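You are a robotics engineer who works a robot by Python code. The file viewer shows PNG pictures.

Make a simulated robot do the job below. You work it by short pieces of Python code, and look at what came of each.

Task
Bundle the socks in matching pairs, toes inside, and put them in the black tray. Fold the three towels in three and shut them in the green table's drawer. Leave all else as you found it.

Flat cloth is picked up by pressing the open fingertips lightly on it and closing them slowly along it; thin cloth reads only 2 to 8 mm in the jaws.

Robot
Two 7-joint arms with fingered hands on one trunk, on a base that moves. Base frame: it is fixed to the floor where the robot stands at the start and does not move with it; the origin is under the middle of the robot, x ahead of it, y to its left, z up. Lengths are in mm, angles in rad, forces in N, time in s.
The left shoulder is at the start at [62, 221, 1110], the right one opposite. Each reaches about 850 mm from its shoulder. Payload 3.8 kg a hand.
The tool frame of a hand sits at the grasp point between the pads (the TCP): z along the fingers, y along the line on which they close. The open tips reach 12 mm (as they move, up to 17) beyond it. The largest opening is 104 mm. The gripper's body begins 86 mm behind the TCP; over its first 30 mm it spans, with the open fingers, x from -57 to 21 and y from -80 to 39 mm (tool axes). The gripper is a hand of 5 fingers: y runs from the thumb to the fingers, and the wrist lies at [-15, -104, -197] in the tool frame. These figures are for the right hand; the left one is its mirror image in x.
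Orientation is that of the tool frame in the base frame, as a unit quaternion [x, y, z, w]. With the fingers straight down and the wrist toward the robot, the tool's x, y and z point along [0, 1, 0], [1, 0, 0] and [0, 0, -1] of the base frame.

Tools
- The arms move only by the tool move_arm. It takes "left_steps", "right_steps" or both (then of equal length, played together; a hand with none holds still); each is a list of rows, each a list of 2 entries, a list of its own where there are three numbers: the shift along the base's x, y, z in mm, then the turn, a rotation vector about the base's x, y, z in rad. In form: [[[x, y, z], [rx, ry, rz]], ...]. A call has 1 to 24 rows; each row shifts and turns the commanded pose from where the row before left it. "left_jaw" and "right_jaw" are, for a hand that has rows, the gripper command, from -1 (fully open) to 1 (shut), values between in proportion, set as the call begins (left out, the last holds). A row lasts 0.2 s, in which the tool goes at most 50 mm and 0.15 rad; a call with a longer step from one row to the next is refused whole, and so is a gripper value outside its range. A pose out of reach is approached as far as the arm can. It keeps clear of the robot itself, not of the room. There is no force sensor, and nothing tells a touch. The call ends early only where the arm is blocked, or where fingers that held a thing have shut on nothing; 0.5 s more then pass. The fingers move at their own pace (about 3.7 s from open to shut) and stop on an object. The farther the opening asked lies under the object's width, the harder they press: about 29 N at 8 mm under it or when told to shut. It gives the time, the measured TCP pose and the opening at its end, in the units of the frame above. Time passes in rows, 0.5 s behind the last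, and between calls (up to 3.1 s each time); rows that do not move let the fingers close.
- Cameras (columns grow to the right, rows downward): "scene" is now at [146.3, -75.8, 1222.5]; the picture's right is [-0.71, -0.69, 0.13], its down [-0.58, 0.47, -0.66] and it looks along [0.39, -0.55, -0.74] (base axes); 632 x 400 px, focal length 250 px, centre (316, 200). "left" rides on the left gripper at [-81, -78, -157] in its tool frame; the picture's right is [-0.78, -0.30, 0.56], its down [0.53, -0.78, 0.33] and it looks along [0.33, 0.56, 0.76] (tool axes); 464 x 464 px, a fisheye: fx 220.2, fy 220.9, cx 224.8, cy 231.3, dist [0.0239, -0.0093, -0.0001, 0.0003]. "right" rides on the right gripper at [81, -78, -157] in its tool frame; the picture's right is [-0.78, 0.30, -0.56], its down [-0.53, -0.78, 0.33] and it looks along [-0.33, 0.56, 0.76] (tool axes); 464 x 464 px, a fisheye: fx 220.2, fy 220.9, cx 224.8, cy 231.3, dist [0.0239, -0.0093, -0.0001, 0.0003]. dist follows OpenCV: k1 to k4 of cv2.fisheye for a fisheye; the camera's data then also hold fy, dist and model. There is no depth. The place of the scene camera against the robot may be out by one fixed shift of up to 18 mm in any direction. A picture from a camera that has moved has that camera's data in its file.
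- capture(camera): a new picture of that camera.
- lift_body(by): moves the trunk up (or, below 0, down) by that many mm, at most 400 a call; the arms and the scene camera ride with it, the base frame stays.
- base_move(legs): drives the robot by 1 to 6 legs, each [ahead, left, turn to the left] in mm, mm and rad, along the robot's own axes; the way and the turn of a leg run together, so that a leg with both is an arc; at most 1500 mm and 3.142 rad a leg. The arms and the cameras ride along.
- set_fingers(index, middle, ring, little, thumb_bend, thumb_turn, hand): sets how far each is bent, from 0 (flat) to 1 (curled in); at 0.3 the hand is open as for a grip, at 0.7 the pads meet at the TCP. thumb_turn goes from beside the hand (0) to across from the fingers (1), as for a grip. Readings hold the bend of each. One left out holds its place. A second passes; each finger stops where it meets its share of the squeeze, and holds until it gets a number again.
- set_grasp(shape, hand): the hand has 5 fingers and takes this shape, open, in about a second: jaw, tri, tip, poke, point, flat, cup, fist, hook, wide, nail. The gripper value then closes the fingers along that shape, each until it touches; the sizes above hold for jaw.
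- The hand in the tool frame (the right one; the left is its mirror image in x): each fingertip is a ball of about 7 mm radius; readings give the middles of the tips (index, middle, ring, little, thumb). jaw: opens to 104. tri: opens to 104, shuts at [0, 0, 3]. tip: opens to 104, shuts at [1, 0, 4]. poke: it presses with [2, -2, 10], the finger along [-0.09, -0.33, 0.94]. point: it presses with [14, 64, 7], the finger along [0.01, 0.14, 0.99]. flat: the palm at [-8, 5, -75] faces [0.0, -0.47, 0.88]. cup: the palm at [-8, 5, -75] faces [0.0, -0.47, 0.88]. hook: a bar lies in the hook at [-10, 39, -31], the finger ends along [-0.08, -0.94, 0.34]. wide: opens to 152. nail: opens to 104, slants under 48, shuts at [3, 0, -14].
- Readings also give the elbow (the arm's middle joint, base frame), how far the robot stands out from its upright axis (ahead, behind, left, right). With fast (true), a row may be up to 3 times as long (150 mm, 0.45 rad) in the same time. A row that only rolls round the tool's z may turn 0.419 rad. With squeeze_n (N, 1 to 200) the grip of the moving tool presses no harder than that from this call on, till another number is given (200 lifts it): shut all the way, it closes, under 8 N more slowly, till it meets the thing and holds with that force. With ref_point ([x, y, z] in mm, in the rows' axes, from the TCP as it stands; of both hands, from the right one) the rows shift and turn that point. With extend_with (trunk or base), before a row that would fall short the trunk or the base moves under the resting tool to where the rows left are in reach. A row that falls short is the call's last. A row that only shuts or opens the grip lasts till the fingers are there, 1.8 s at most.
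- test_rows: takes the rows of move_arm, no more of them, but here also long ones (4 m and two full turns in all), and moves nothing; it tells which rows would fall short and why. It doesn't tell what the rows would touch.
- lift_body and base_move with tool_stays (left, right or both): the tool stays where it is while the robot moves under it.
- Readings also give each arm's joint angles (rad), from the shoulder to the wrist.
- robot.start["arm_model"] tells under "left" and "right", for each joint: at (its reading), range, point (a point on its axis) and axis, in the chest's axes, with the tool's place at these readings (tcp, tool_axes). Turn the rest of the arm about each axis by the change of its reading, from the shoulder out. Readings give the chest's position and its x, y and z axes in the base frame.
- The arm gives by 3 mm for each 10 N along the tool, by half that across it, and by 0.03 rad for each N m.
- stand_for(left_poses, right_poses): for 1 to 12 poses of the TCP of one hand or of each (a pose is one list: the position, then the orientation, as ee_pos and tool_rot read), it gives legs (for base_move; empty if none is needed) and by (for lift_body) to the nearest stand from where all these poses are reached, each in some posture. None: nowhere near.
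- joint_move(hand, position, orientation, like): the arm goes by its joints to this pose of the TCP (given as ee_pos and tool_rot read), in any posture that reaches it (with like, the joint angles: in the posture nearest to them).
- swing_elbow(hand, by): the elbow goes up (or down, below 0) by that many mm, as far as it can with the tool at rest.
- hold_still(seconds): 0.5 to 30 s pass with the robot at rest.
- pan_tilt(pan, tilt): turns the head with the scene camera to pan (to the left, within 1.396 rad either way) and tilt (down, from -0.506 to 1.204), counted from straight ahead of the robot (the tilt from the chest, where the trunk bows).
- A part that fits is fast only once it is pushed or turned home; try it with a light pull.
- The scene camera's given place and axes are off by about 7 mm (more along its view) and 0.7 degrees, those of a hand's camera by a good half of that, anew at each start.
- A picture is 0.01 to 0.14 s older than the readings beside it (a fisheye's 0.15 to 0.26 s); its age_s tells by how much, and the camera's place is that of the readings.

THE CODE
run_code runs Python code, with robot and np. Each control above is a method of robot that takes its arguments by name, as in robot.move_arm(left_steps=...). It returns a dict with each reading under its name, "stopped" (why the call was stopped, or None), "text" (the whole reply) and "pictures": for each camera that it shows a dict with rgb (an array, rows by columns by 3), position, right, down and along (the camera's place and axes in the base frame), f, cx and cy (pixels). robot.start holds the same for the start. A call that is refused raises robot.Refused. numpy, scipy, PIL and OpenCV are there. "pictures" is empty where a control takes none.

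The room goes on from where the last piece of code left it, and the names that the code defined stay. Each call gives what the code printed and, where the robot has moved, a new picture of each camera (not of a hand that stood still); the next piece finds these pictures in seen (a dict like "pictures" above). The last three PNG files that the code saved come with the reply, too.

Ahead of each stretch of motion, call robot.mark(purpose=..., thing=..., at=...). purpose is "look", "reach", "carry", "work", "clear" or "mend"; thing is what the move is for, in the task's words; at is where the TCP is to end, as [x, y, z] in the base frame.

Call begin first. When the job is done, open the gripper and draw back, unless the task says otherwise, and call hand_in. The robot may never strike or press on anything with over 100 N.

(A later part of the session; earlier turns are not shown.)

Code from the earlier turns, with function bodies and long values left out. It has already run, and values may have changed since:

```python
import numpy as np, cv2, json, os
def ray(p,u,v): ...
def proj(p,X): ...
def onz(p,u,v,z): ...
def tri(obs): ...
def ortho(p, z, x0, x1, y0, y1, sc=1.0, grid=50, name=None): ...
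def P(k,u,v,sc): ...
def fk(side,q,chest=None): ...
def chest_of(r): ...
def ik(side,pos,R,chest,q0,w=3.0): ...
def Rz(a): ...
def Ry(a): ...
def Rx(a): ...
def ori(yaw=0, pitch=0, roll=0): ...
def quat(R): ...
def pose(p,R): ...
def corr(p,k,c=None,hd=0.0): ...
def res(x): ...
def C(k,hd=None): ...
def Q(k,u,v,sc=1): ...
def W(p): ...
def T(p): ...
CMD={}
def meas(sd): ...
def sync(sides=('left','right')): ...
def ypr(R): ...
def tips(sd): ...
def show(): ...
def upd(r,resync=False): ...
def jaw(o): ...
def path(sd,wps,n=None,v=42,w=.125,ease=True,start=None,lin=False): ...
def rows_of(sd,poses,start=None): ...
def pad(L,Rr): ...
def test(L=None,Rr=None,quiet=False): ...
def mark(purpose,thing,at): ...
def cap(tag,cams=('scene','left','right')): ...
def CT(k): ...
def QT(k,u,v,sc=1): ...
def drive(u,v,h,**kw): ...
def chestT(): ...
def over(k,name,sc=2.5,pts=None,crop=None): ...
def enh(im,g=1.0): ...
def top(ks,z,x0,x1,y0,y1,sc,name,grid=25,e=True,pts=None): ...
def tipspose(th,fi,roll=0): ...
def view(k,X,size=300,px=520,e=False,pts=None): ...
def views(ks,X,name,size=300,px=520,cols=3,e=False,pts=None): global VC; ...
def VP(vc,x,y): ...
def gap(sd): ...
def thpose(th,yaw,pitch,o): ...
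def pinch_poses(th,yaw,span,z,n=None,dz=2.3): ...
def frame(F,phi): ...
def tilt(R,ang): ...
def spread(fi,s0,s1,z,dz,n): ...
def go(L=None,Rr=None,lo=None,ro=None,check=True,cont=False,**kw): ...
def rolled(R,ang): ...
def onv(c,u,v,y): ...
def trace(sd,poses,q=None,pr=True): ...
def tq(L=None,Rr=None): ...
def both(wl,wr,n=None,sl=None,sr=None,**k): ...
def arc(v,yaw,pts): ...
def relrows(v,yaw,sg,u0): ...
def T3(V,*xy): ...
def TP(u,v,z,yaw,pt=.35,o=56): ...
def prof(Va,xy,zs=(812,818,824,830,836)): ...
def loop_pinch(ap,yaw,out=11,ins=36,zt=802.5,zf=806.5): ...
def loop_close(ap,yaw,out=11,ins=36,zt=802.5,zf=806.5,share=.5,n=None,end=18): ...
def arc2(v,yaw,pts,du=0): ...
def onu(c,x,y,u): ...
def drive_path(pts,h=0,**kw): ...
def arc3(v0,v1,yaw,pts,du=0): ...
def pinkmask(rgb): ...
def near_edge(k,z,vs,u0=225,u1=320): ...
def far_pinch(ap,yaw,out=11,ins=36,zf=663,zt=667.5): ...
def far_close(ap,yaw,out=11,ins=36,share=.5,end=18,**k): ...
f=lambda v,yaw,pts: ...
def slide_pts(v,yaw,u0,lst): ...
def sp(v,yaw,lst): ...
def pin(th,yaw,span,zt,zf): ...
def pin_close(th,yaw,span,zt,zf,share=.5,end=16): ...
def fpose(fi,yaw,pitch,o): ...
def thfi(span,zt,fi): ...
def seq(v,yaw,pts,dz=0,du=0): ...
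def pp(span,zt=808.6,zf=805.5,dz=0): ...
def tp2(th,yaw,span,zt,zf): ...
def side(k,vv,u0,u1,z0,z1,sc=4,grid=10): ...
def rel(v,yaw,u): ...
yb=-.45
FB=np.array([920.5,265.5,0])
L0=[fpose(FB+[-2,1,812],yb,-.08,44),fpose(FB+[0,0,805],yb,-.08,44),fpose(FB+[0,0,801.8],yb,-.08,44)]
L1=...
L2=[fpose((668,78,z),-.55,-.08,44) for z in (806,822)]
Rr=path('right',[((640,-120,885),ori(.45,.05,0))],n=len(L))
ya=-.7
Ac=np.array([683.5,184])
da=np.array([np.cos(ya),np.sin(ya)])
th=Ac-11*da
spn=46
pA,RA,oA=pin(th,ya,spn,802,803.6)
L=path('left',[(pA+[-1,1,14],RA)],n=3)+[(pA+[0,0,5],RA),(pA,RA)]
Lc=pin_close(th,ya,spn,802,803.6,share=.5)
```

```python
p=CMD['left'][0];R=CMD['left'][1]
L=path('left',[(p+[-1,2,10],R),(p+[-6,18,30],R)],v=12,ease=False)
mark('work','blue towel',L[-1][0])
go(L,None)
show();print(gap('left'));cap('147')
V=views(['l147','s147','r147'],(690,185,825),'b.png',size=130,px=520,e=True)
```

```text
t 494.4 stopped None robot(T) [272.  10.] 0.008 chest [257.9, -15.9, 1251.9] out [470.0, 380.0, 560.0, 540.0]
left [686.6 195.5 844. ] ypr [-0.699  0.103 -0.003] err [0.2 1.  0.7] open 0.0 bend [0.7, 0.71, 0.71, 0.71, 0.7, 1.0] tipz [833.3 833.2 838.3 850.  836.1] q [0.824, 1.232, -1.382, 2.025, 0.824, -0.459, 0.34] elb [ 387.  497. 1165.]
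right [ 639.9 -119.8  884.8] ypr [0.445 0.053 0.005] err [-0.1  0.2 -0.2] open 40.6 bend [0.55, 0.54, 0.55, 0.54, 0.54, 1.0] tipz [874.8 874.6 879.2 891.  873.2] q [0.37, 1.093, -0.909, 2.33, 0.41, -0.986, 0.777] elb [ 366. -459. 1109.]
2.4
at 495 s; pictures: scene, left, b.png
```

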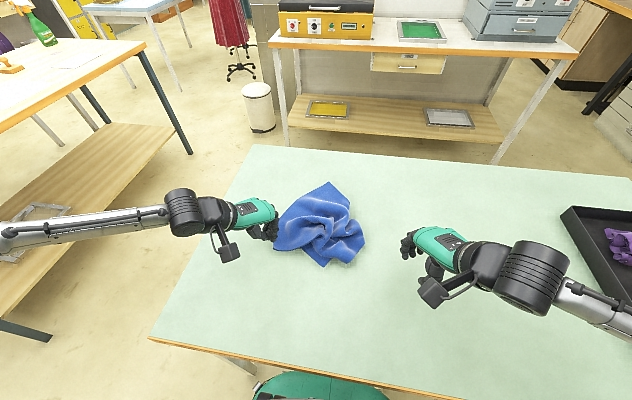

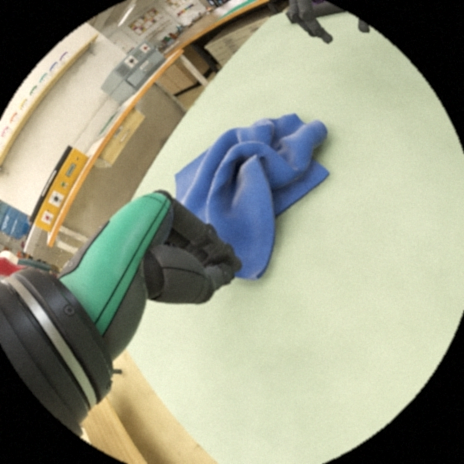

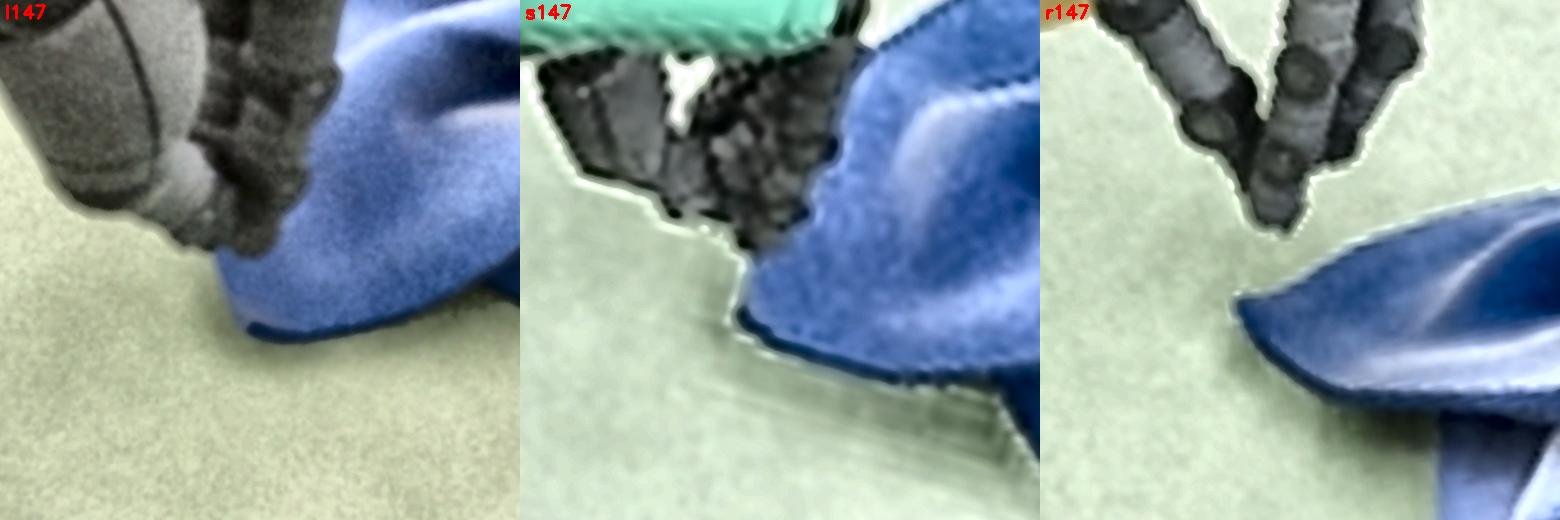

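```python
print(T3(V,(248,328),(741,316),(1237,302)))
top(['l147','s147','r147'],808,640,800,100,240,3.6,'a.png',grid=10)
V=views(['l147','s147','r147'],(690,185,812),'b.png',size=70,px=520,e=True)
```

```text
(array([675. , 188.6, 816.1]), [0.6, 0.7, 1.2])
at 495 s; pictures: a.png, b.png
```

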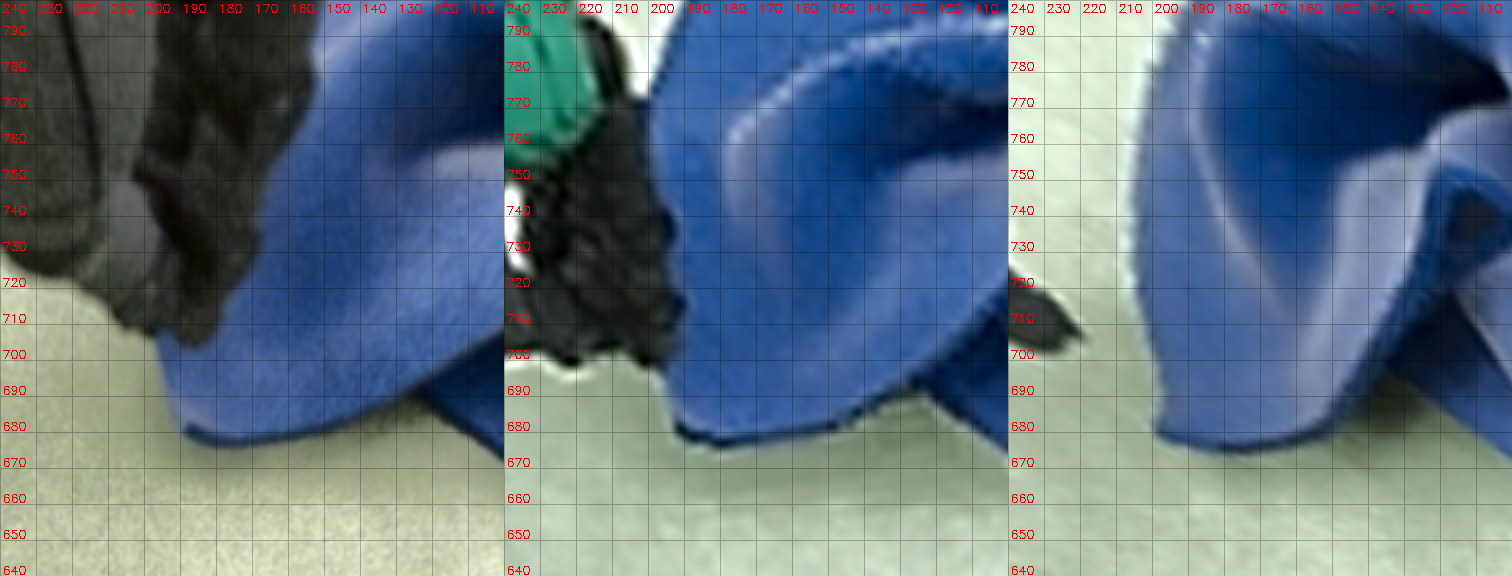

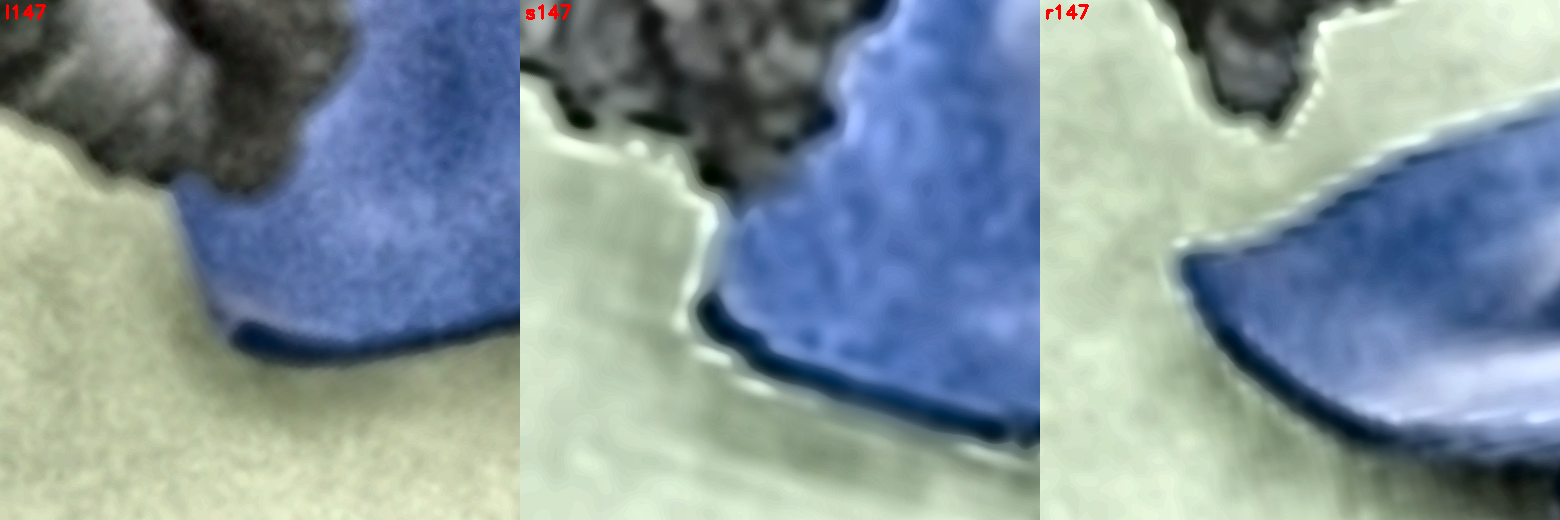

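```python
ya=-.68;Ac=np.array([675.,188.6]);da=np.array([np.cos(ya),np.sin(ya)])
th=Ac-13*da;spn=53
pA,RA,oA=pin(th,ya,spn,802.3,804)
L=path('left',[(pA+[-1,2,26],RA),(pA+[0,0,17],RA)],n=6,ease=False)+[(pA+[0,0,8],RA),(pA+[0,0,2],RA),(pA,RA)]
Lc=pin_close(th,ya,spn,802.3,804,share=1.0)
print(oA,tq(L+Lc,None)['text'][:60])
mark('mend','blue towel',pA)
go(L,None,lo=oA)
print(tips('left').round(1))
go(Lc,None,lo=0)
show();print(gap('left'));cap('148')
V=views(['l148','s148','r148'],(700,168,815),'b.png',size=130,px=520,e=True)
```

```text
39.02725714196427 every row is in reach
left fingertips at the last pose, as n
[[702.7 159.5 812.4]
 [712.6 172.8 813. ]
 [724.7 186.3 816.8]
 [735.5 196.3 828.1]
 [664.3 198.5 811.2]]
t 499.3 stopped None robot(T) [272.  10.] 0.008 chest [257.5, -15.9, 1252.7] out [480.0, 380.0, 540.0, 540.0]
left [700.8 169.7 816.3] ypr [-0.68   0.107  0.003] err [1.2 0.9 2.7] open 0.0 bend [0.7, 0.71, 0.72, 0.72, 0.7, 1.0] tipz [806.4 804.2 810.1 822.  804.4] q [0.794, 1.098, -1.389, 1.929, 0.665, -0.476, 0.468] elb [ 407.  478. 1138.]
right [ 639.8 -120.   884.7] ypr [0.445 0.053 0.005] err [-0.2 -0.  -0.3] open 40.6 bend [0.55, 0.54, 0.55, 0.54, 0.54, 1.0] tipz [874.7 874.5 879.1 890.9 873.1] q [0.37, 1.091, -0.909, 2.328, 0.408, -0.984, 0.777] elb [ 366. -459. 1109.]
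13.1
at 500 s; pictures: scene, left, b.png
```

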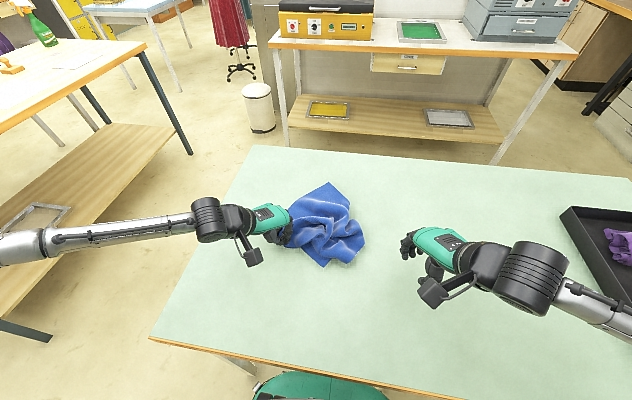

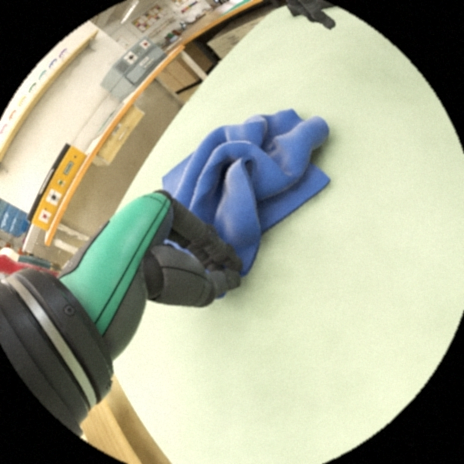

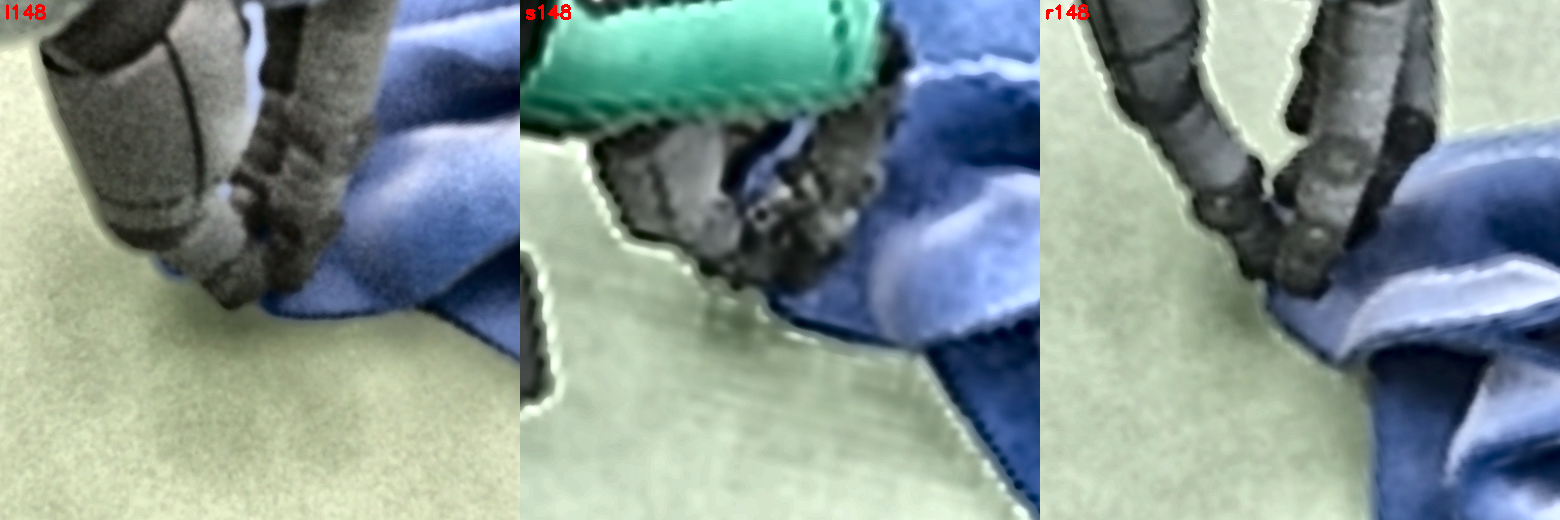

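```python
p=CMD['left'][0];R=CMD['left'][1]
L=path('left',[(p+[-1,2,14],R),((685,215,880),ori(-.7,.1,0)),((665,290,905),ori(-.7,.1,0))],v=26)
print(tq(L,None)['text'][:60])
mark('work','blue towel',L[-1][0])
go(L,None)
show();print(gap('left'));cap('149')
top(['l149','s149','r149'],806,600,980,-60,330,1.35,'a.png',grid=20)
V=views(['l149','s149','r149'],(720,150,825),'b.png',size=380,px=520,e=True)
```

```text
every row is in reach
left fingertips at the last pose, as n
t 501.8 stopped None robot(T) [272.  10.] 0.008 chest [257.6, -15.6, 1252.7] out [450.0, 380.0, 580.0, 540.0]
left [666.3 290.9 905.8] ypr [-0.699  0.098  0.001] err [1.3 0.9 0.8] open 0.0 bend [0.7, 0.7, 0.71, 0.71, 0.72, 1.0] tipz [895.4 894.2 900.3 911.  898.7] q [0.922, 1.571, -1.382, 2.11, 1.47, -0.403, -0.239] elb [ 322.  524. 1237.]
right [ 639.9 -119.8  884.8] ypr [0.445 0.053 0.005] err [-0.1  0.2 -0.2] open 40.6 bend [0.55, 0.54, 0.55, 0.54, 0.54, 1.0] tipz [874.8 874.6 879.2 891.  873.2] q [0.37, 1.091, -0.909, 2.328, 0.408, -0.984, 0.777] elb [ 366. -459. 1109.]
4.1
at 502 s; pictures: scene, left, a.png, b.png
```

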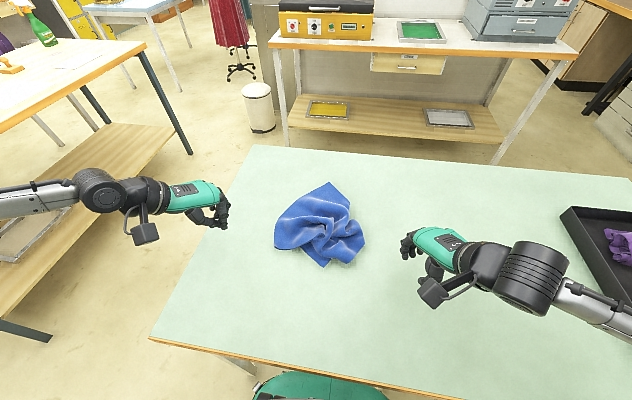

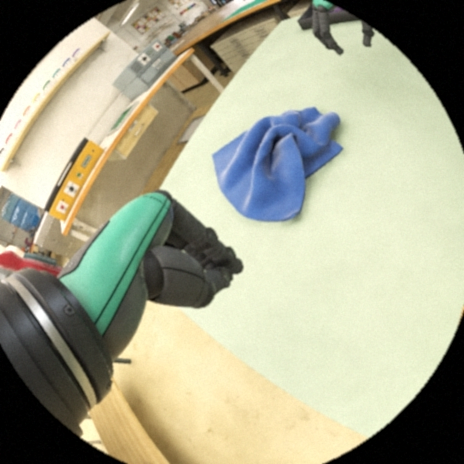

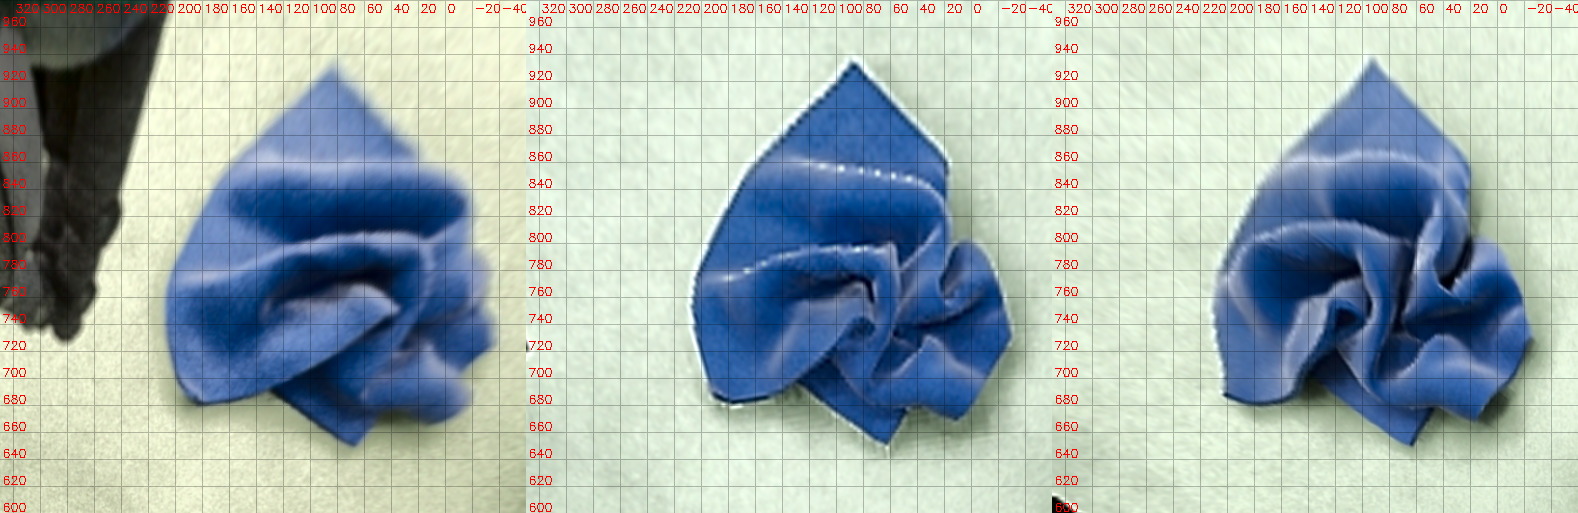

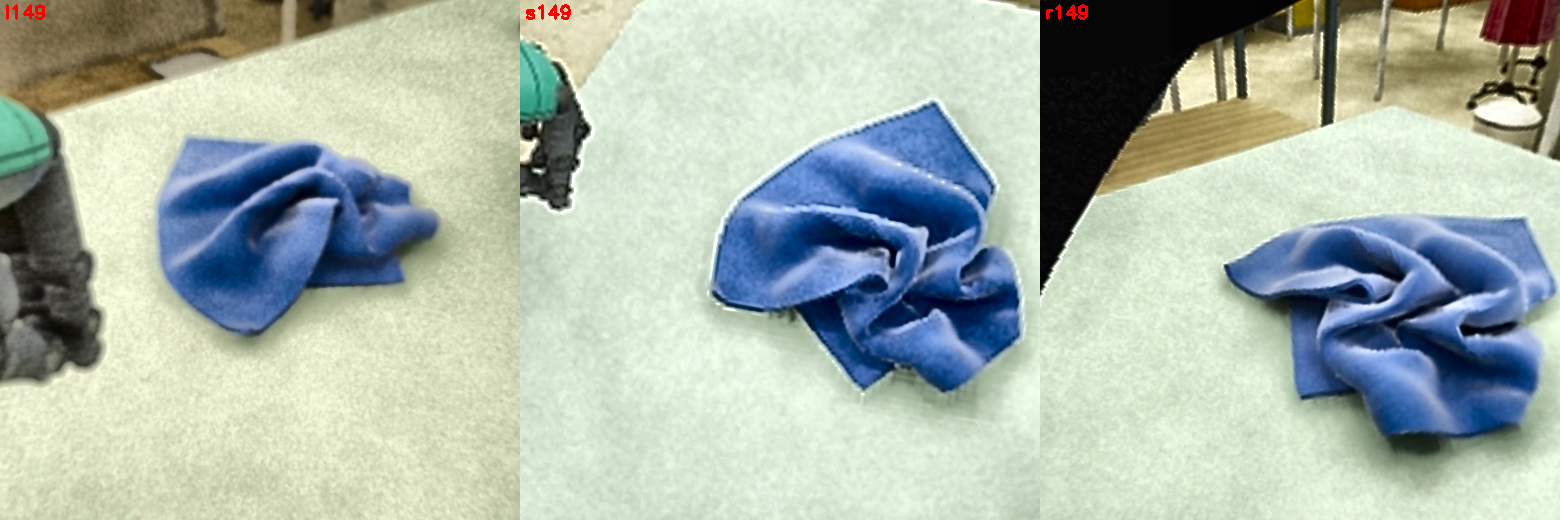

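```python
V=views(['l149','s149','r149'],(690,185,812),'b.png',size=110,px=520,e=True)
top(['l149','s149','r149'],806,640,800,100,240,3.6,'a.png',grid=10)
```

```text
at 502 s; pictures: b.png, a.png
```

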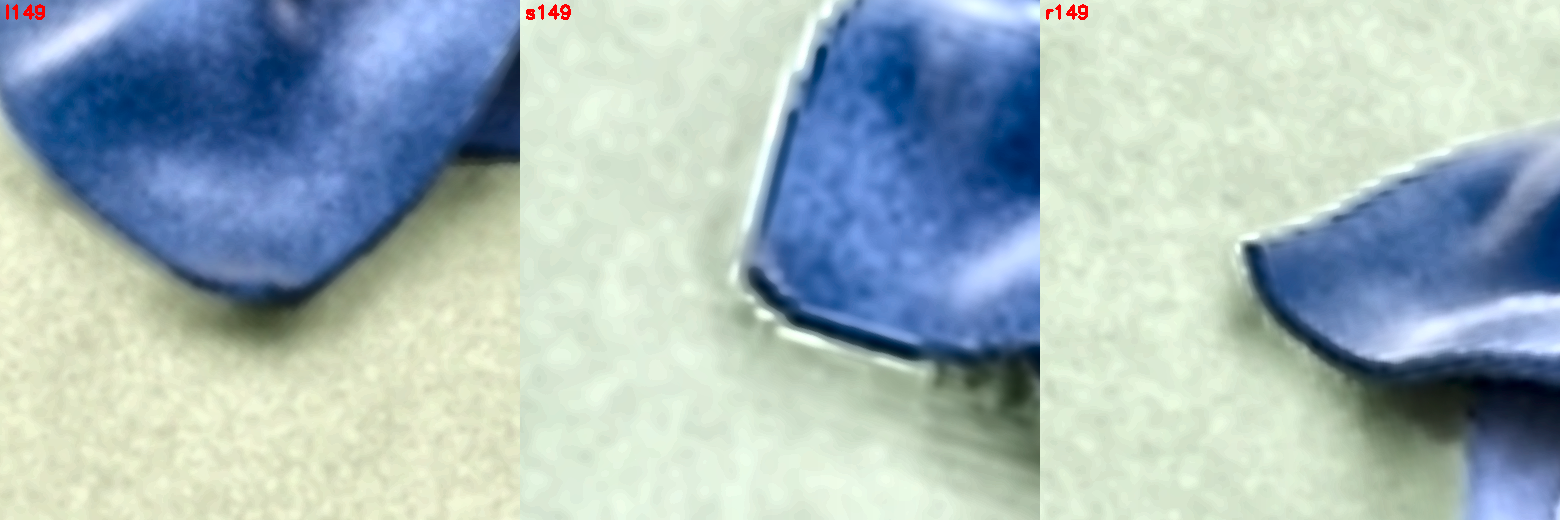

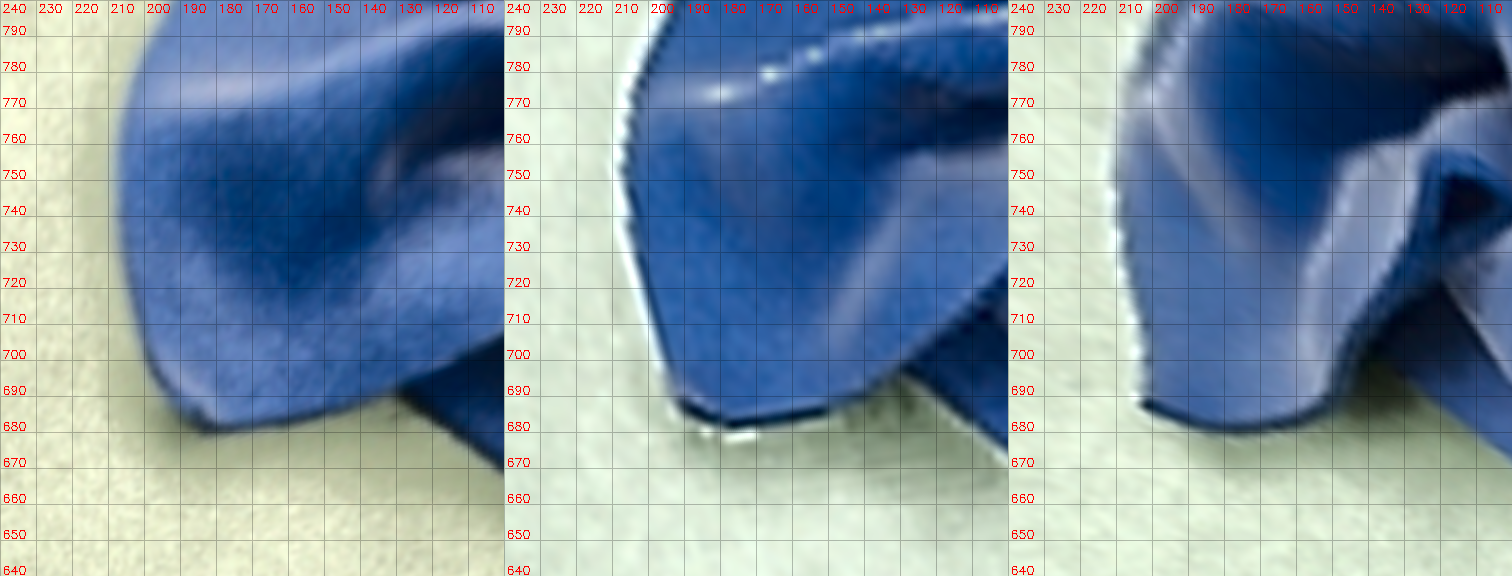

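```python
print(T3(V,(245,292),(752,275),(1247,247)))
ya=-.6;Ac=np.array([680.,187]);da=np.array([np.cos(ya),np.sin(ya)])
th=Ac-14*da-np.array([.8,.8]);spn=60
pA,RA,oA=pin(th,ya,spn,802.4,801.2)
L=path('left',[(pA+[-6,30,60],RA),(pA+[0,2,26],RA),(pA+[0,0,16],RA)],n=7)+[(pA+[0,0,8],RA),(pA+[0,0,2],RA),(pA,RA)]
print(oA,tq(L,None)['text'][:60])
mark('mend','blue towel',pA)
go(L,None,lo=oA)
print(tips('left').round(1));cap('150')
V=views(['l150','s150','r150'],(695,175,815),'b.png',size=130,px=520,e=True)
```

```text
(array([683.2, 191.2, 813.1]), [2.0, 3.1, 2.2])
46.01199880023992 every row is in reach
left fingertips at the last pose, as n
[[714.6 155.7 811.4]
 [725.1 169.5 811.9]
 [735.1 183.2 815.3]
 [745.1 193.9 827.8]
 [668.2 194.3 813.4]]
at 504 s; pictures: scene, left, b.png
```

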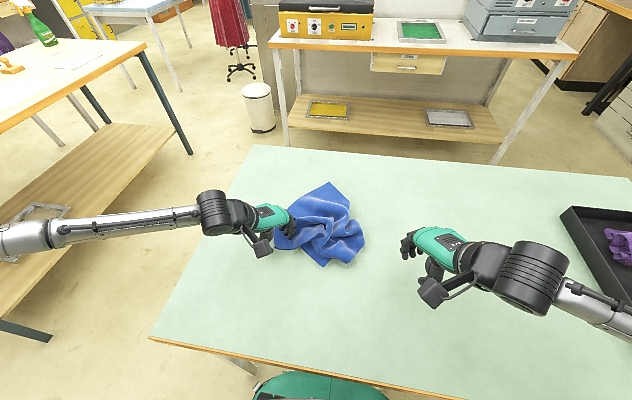

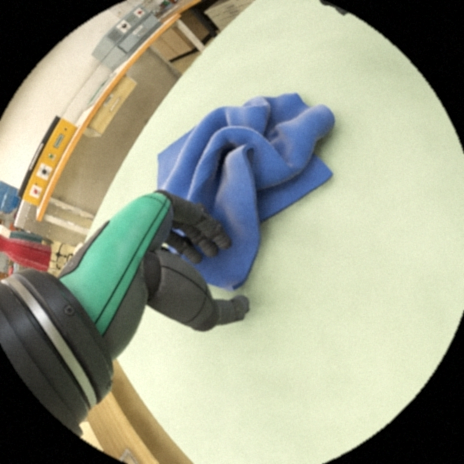

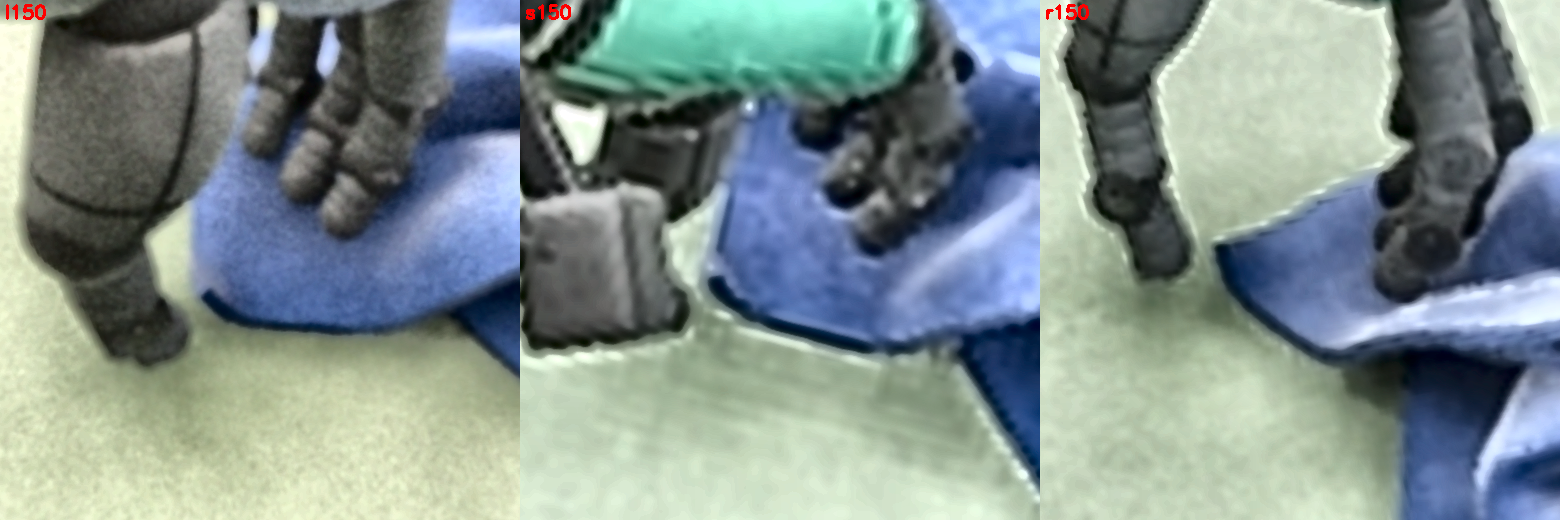

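```python
Lc=pin_close(th,ya,spn,801.2,801.2,share=1.0)
go(Lc,None,lo=0)
show();print(gap('left'),tips('left').round(1));cap('151')
V=views(['l151','s151','r151'],(710,168,815),'b.png',size=130,px=520,e=True)
```

```text
t 506.8 stopped None robot(T) [272.  10.] 0.008 chest [256.4, -15.5, 1252.3] out [490.0, 380.0, 520.0, 540.0]
left [711.9 163.9 816.1] ypr [-0.6    0.005 -0.003] err [ 1.4 -0.8  4.4] open 0.0 bend [0.7, 0.7, 0.72, 0.72, 0.7, 1.0] tipz [805.5 805.1 808.8 821.6 806.1] q [0.878, 1.018, -1.421, 1.887, 0.712, -0.641, 0.529] elb [ 430.  465. 1133.]
right [ 639.  -120.   885.4] ypr [0.445 0.052 0.002] err [-1.  -0.   0.4] open 40.6 bend [0.55, 0.54, 0.55, 0.54, 0.54, 1.0] tipz [875.3 875.2 879.8 891.7 873.8] q [0.37, 1.093, -0.909, 2.33, 0.41, -0.984, 0.777] elb [ 366. -459. 1109.]
8.0 [[711.4 158.1 812.5]
 [722.4 170.3 812.1]
 [726.8 187.7 815.8]
 [736.7 198.6 828.6]
 [707.6 164.8 813.1]]
at 508 s; pictures: scene, left, b.png
```

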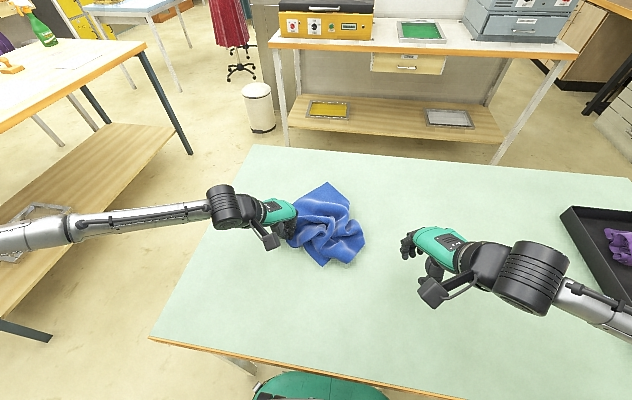

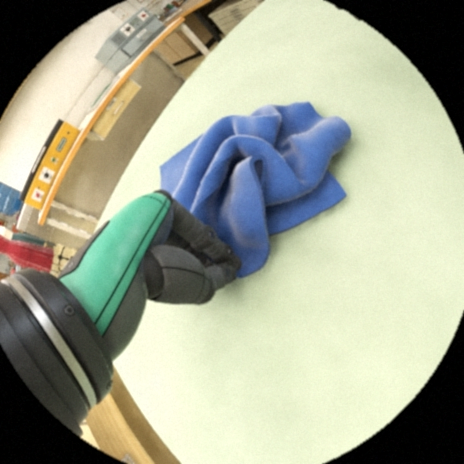

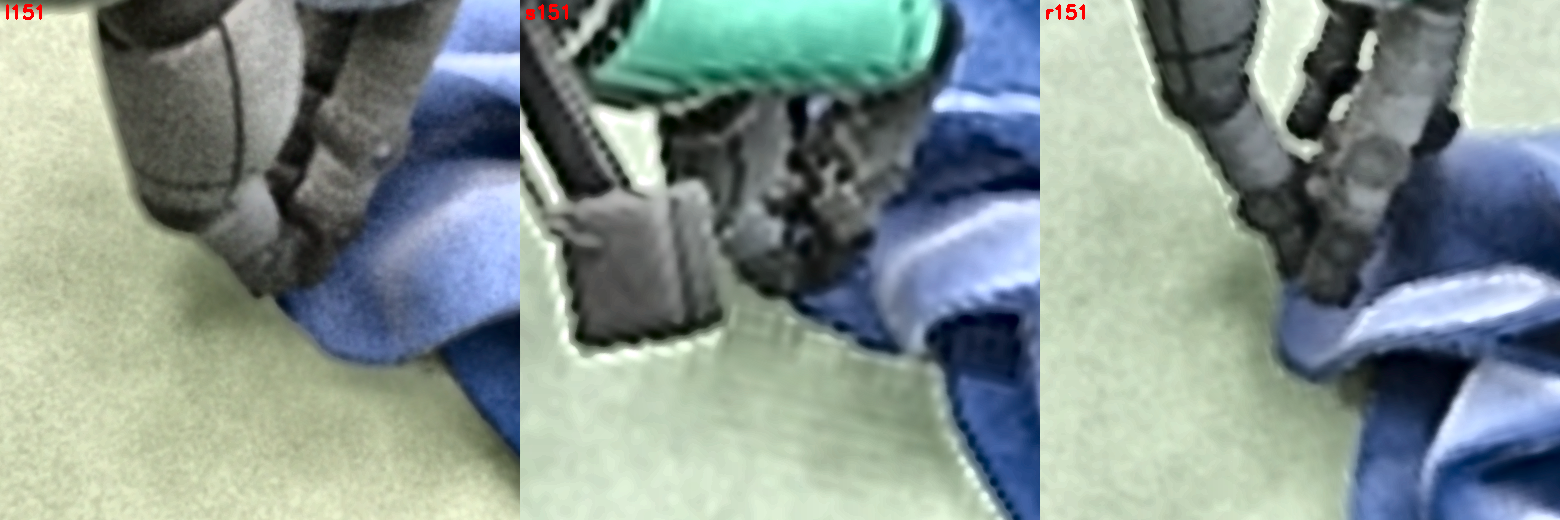

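```python
p=CMD['left'][0];R=CMD['left'][1]
L=path('left',[(p+[-1,1,12],R),(p+[-14,12,34],R)],v=13,ease=False)
mark('mend','blue towel',L[-1][0])
go(L,None)
print(gap('left'));cap('152')
V=views(['l152','s152','r152'],(700,175,820),'b.png',size=150,px=520,e=True)
top(['l152','s152','r152'],806,640,800,100,240,3.6,'a.png',grid=10)
```

```text
-0.1
at 509 s; pictures: scene, left, b.png, a.png
```

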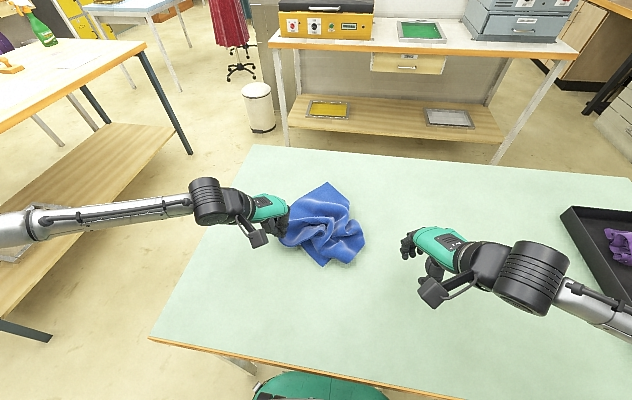

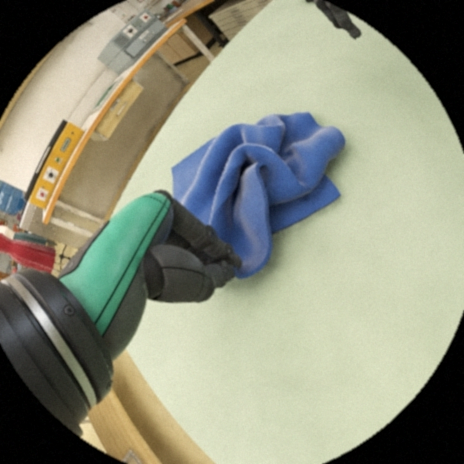

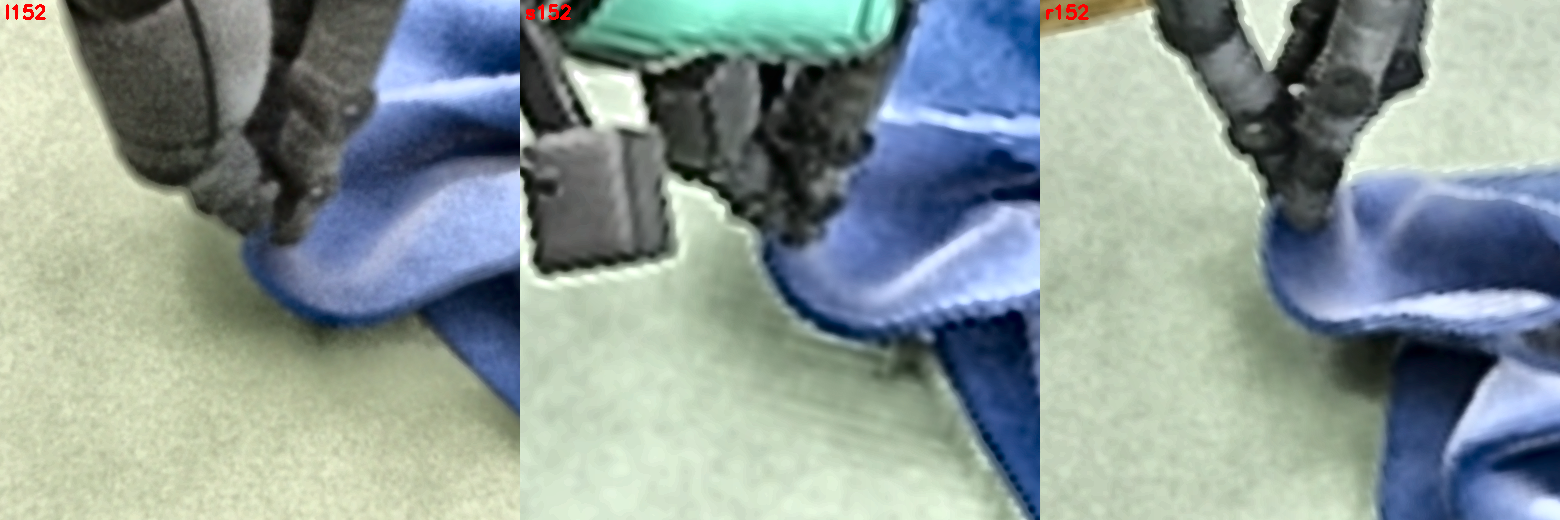

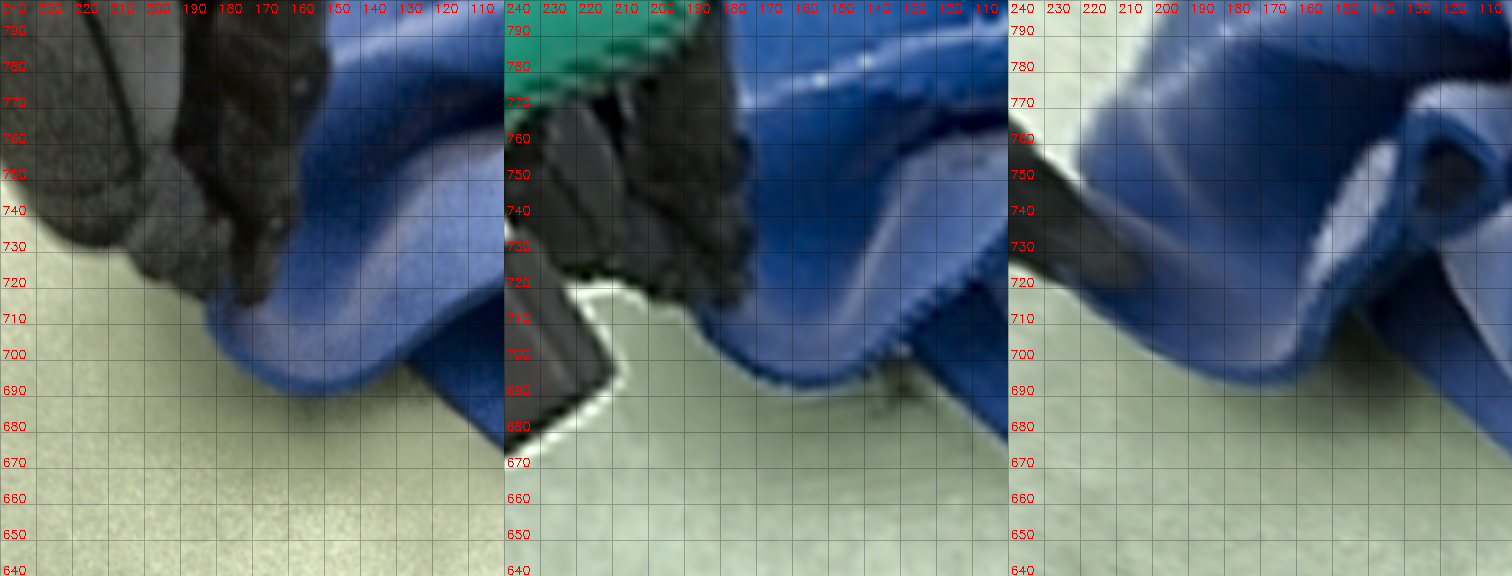

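```python
p=CMD['left'][0];R=CMD['left'][1];d3=np.r_[da,0];print(p)
L=[(p+d3*a+[0,0,z],R) for a,z in [(1,-5),(3,-13),(5,-19),(6,-21)]]
go(L[:2],None)
go([L[2],L[3],L[3]],None,lo=13)
cap('153');print(tips('left').round(1))
V=views(['l153','s153','r153'],(700,175,820),'b.png',size=120,px=520,e=True)
```

```text
[696.56275337 176.74358601 845.7       ]
[[712.2 160.  821.4]
 [718.1 176.2 822.4]
 [729.9 189.  824.8]
 [740.8 199.7 838.2]
 [689.8 183.3 822.7]]
at 511 s; pictures: scene, left, b.png
```

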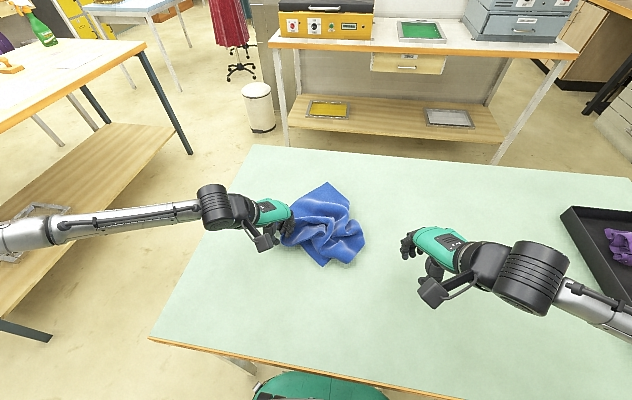

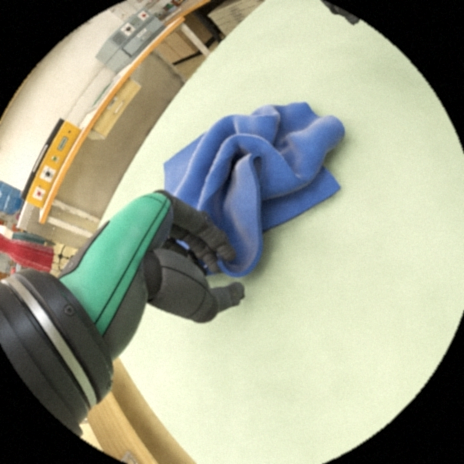

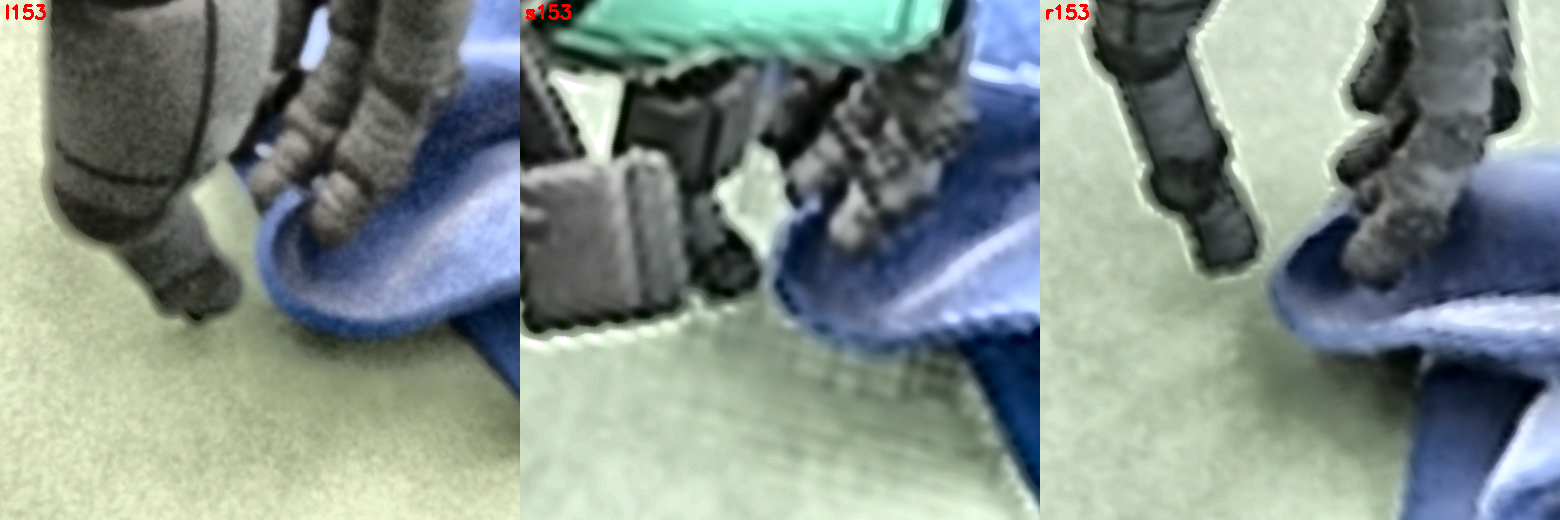

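```python
p=CMD['left'][0];R=CMD['left'][1]
go([(p+d3*a+[0,0,z],R) for a,z in [(1,-2),(3,-3),(4,-3),(4,-3),(4,-3)]],None,lo=0)
print(gap('left'),tips('left').round(1));cap('154')
V=views(['l154','s154','r154'],(700,175,820),'b.png',size=120,px=520,e=True)
```

```text
0.8 [[702.  167.  819.3]
 [713.3 176.8 817. ]
 [720.2 195.4 822.3]
 [731.8 205.8 833.8]
 [707.4 172.9 819.9]]
at 512 s; pictures: scene, left, b.png
```

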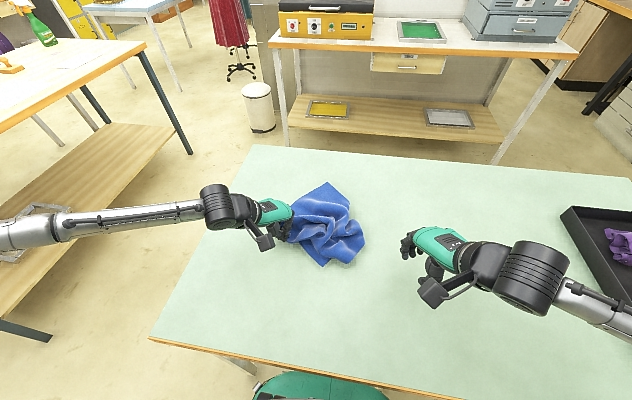

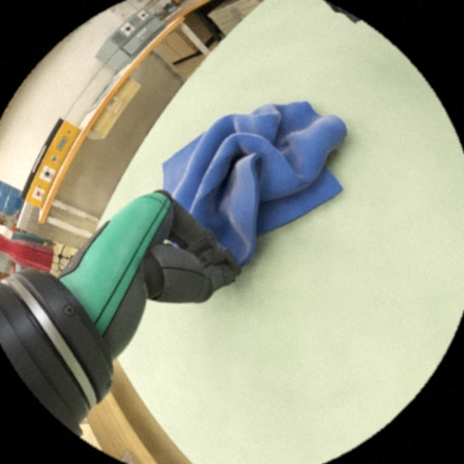

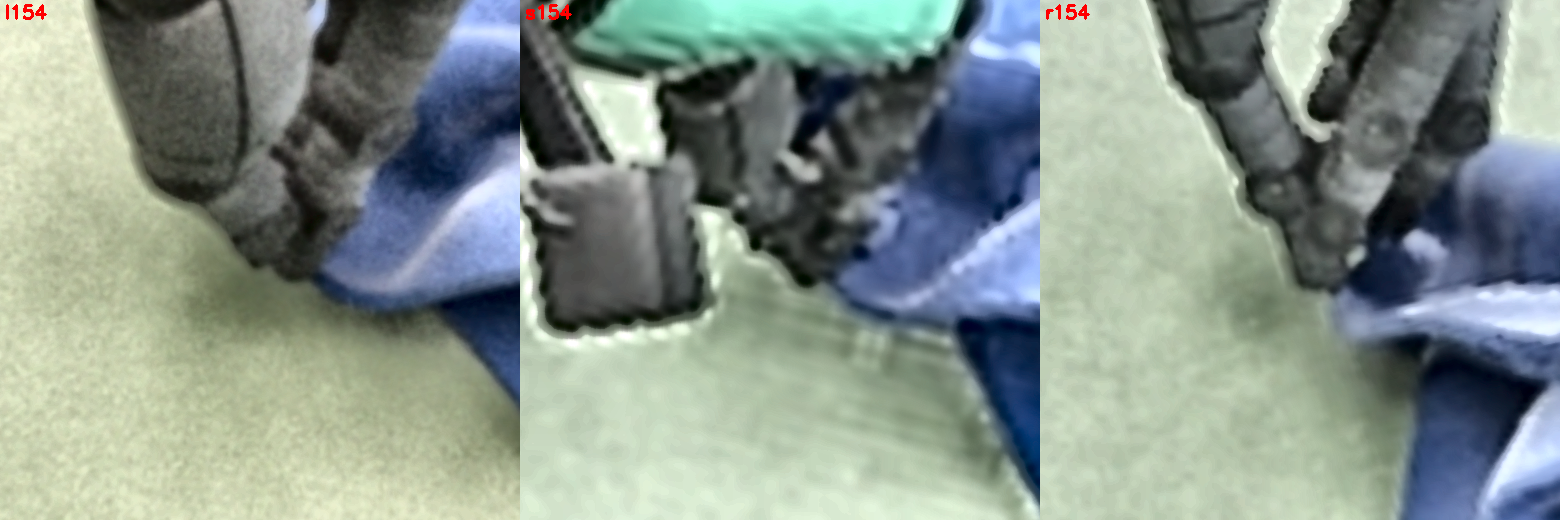

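```python
p=CMD['left'][0];R=CMD['left'][1]
L=path('left',[(p+[-2,2,14],R),(p+[-20,18,44],R)],v=13,ease=False)
go(L,None)
print(gap('left'));cap('155')
V=views(['l155','s155','r155'],(700,175,830),'b.png',size=150,px=520,e=True)
```

```text
-0.2
at 516 s; pictures: scene, left, b.png
```

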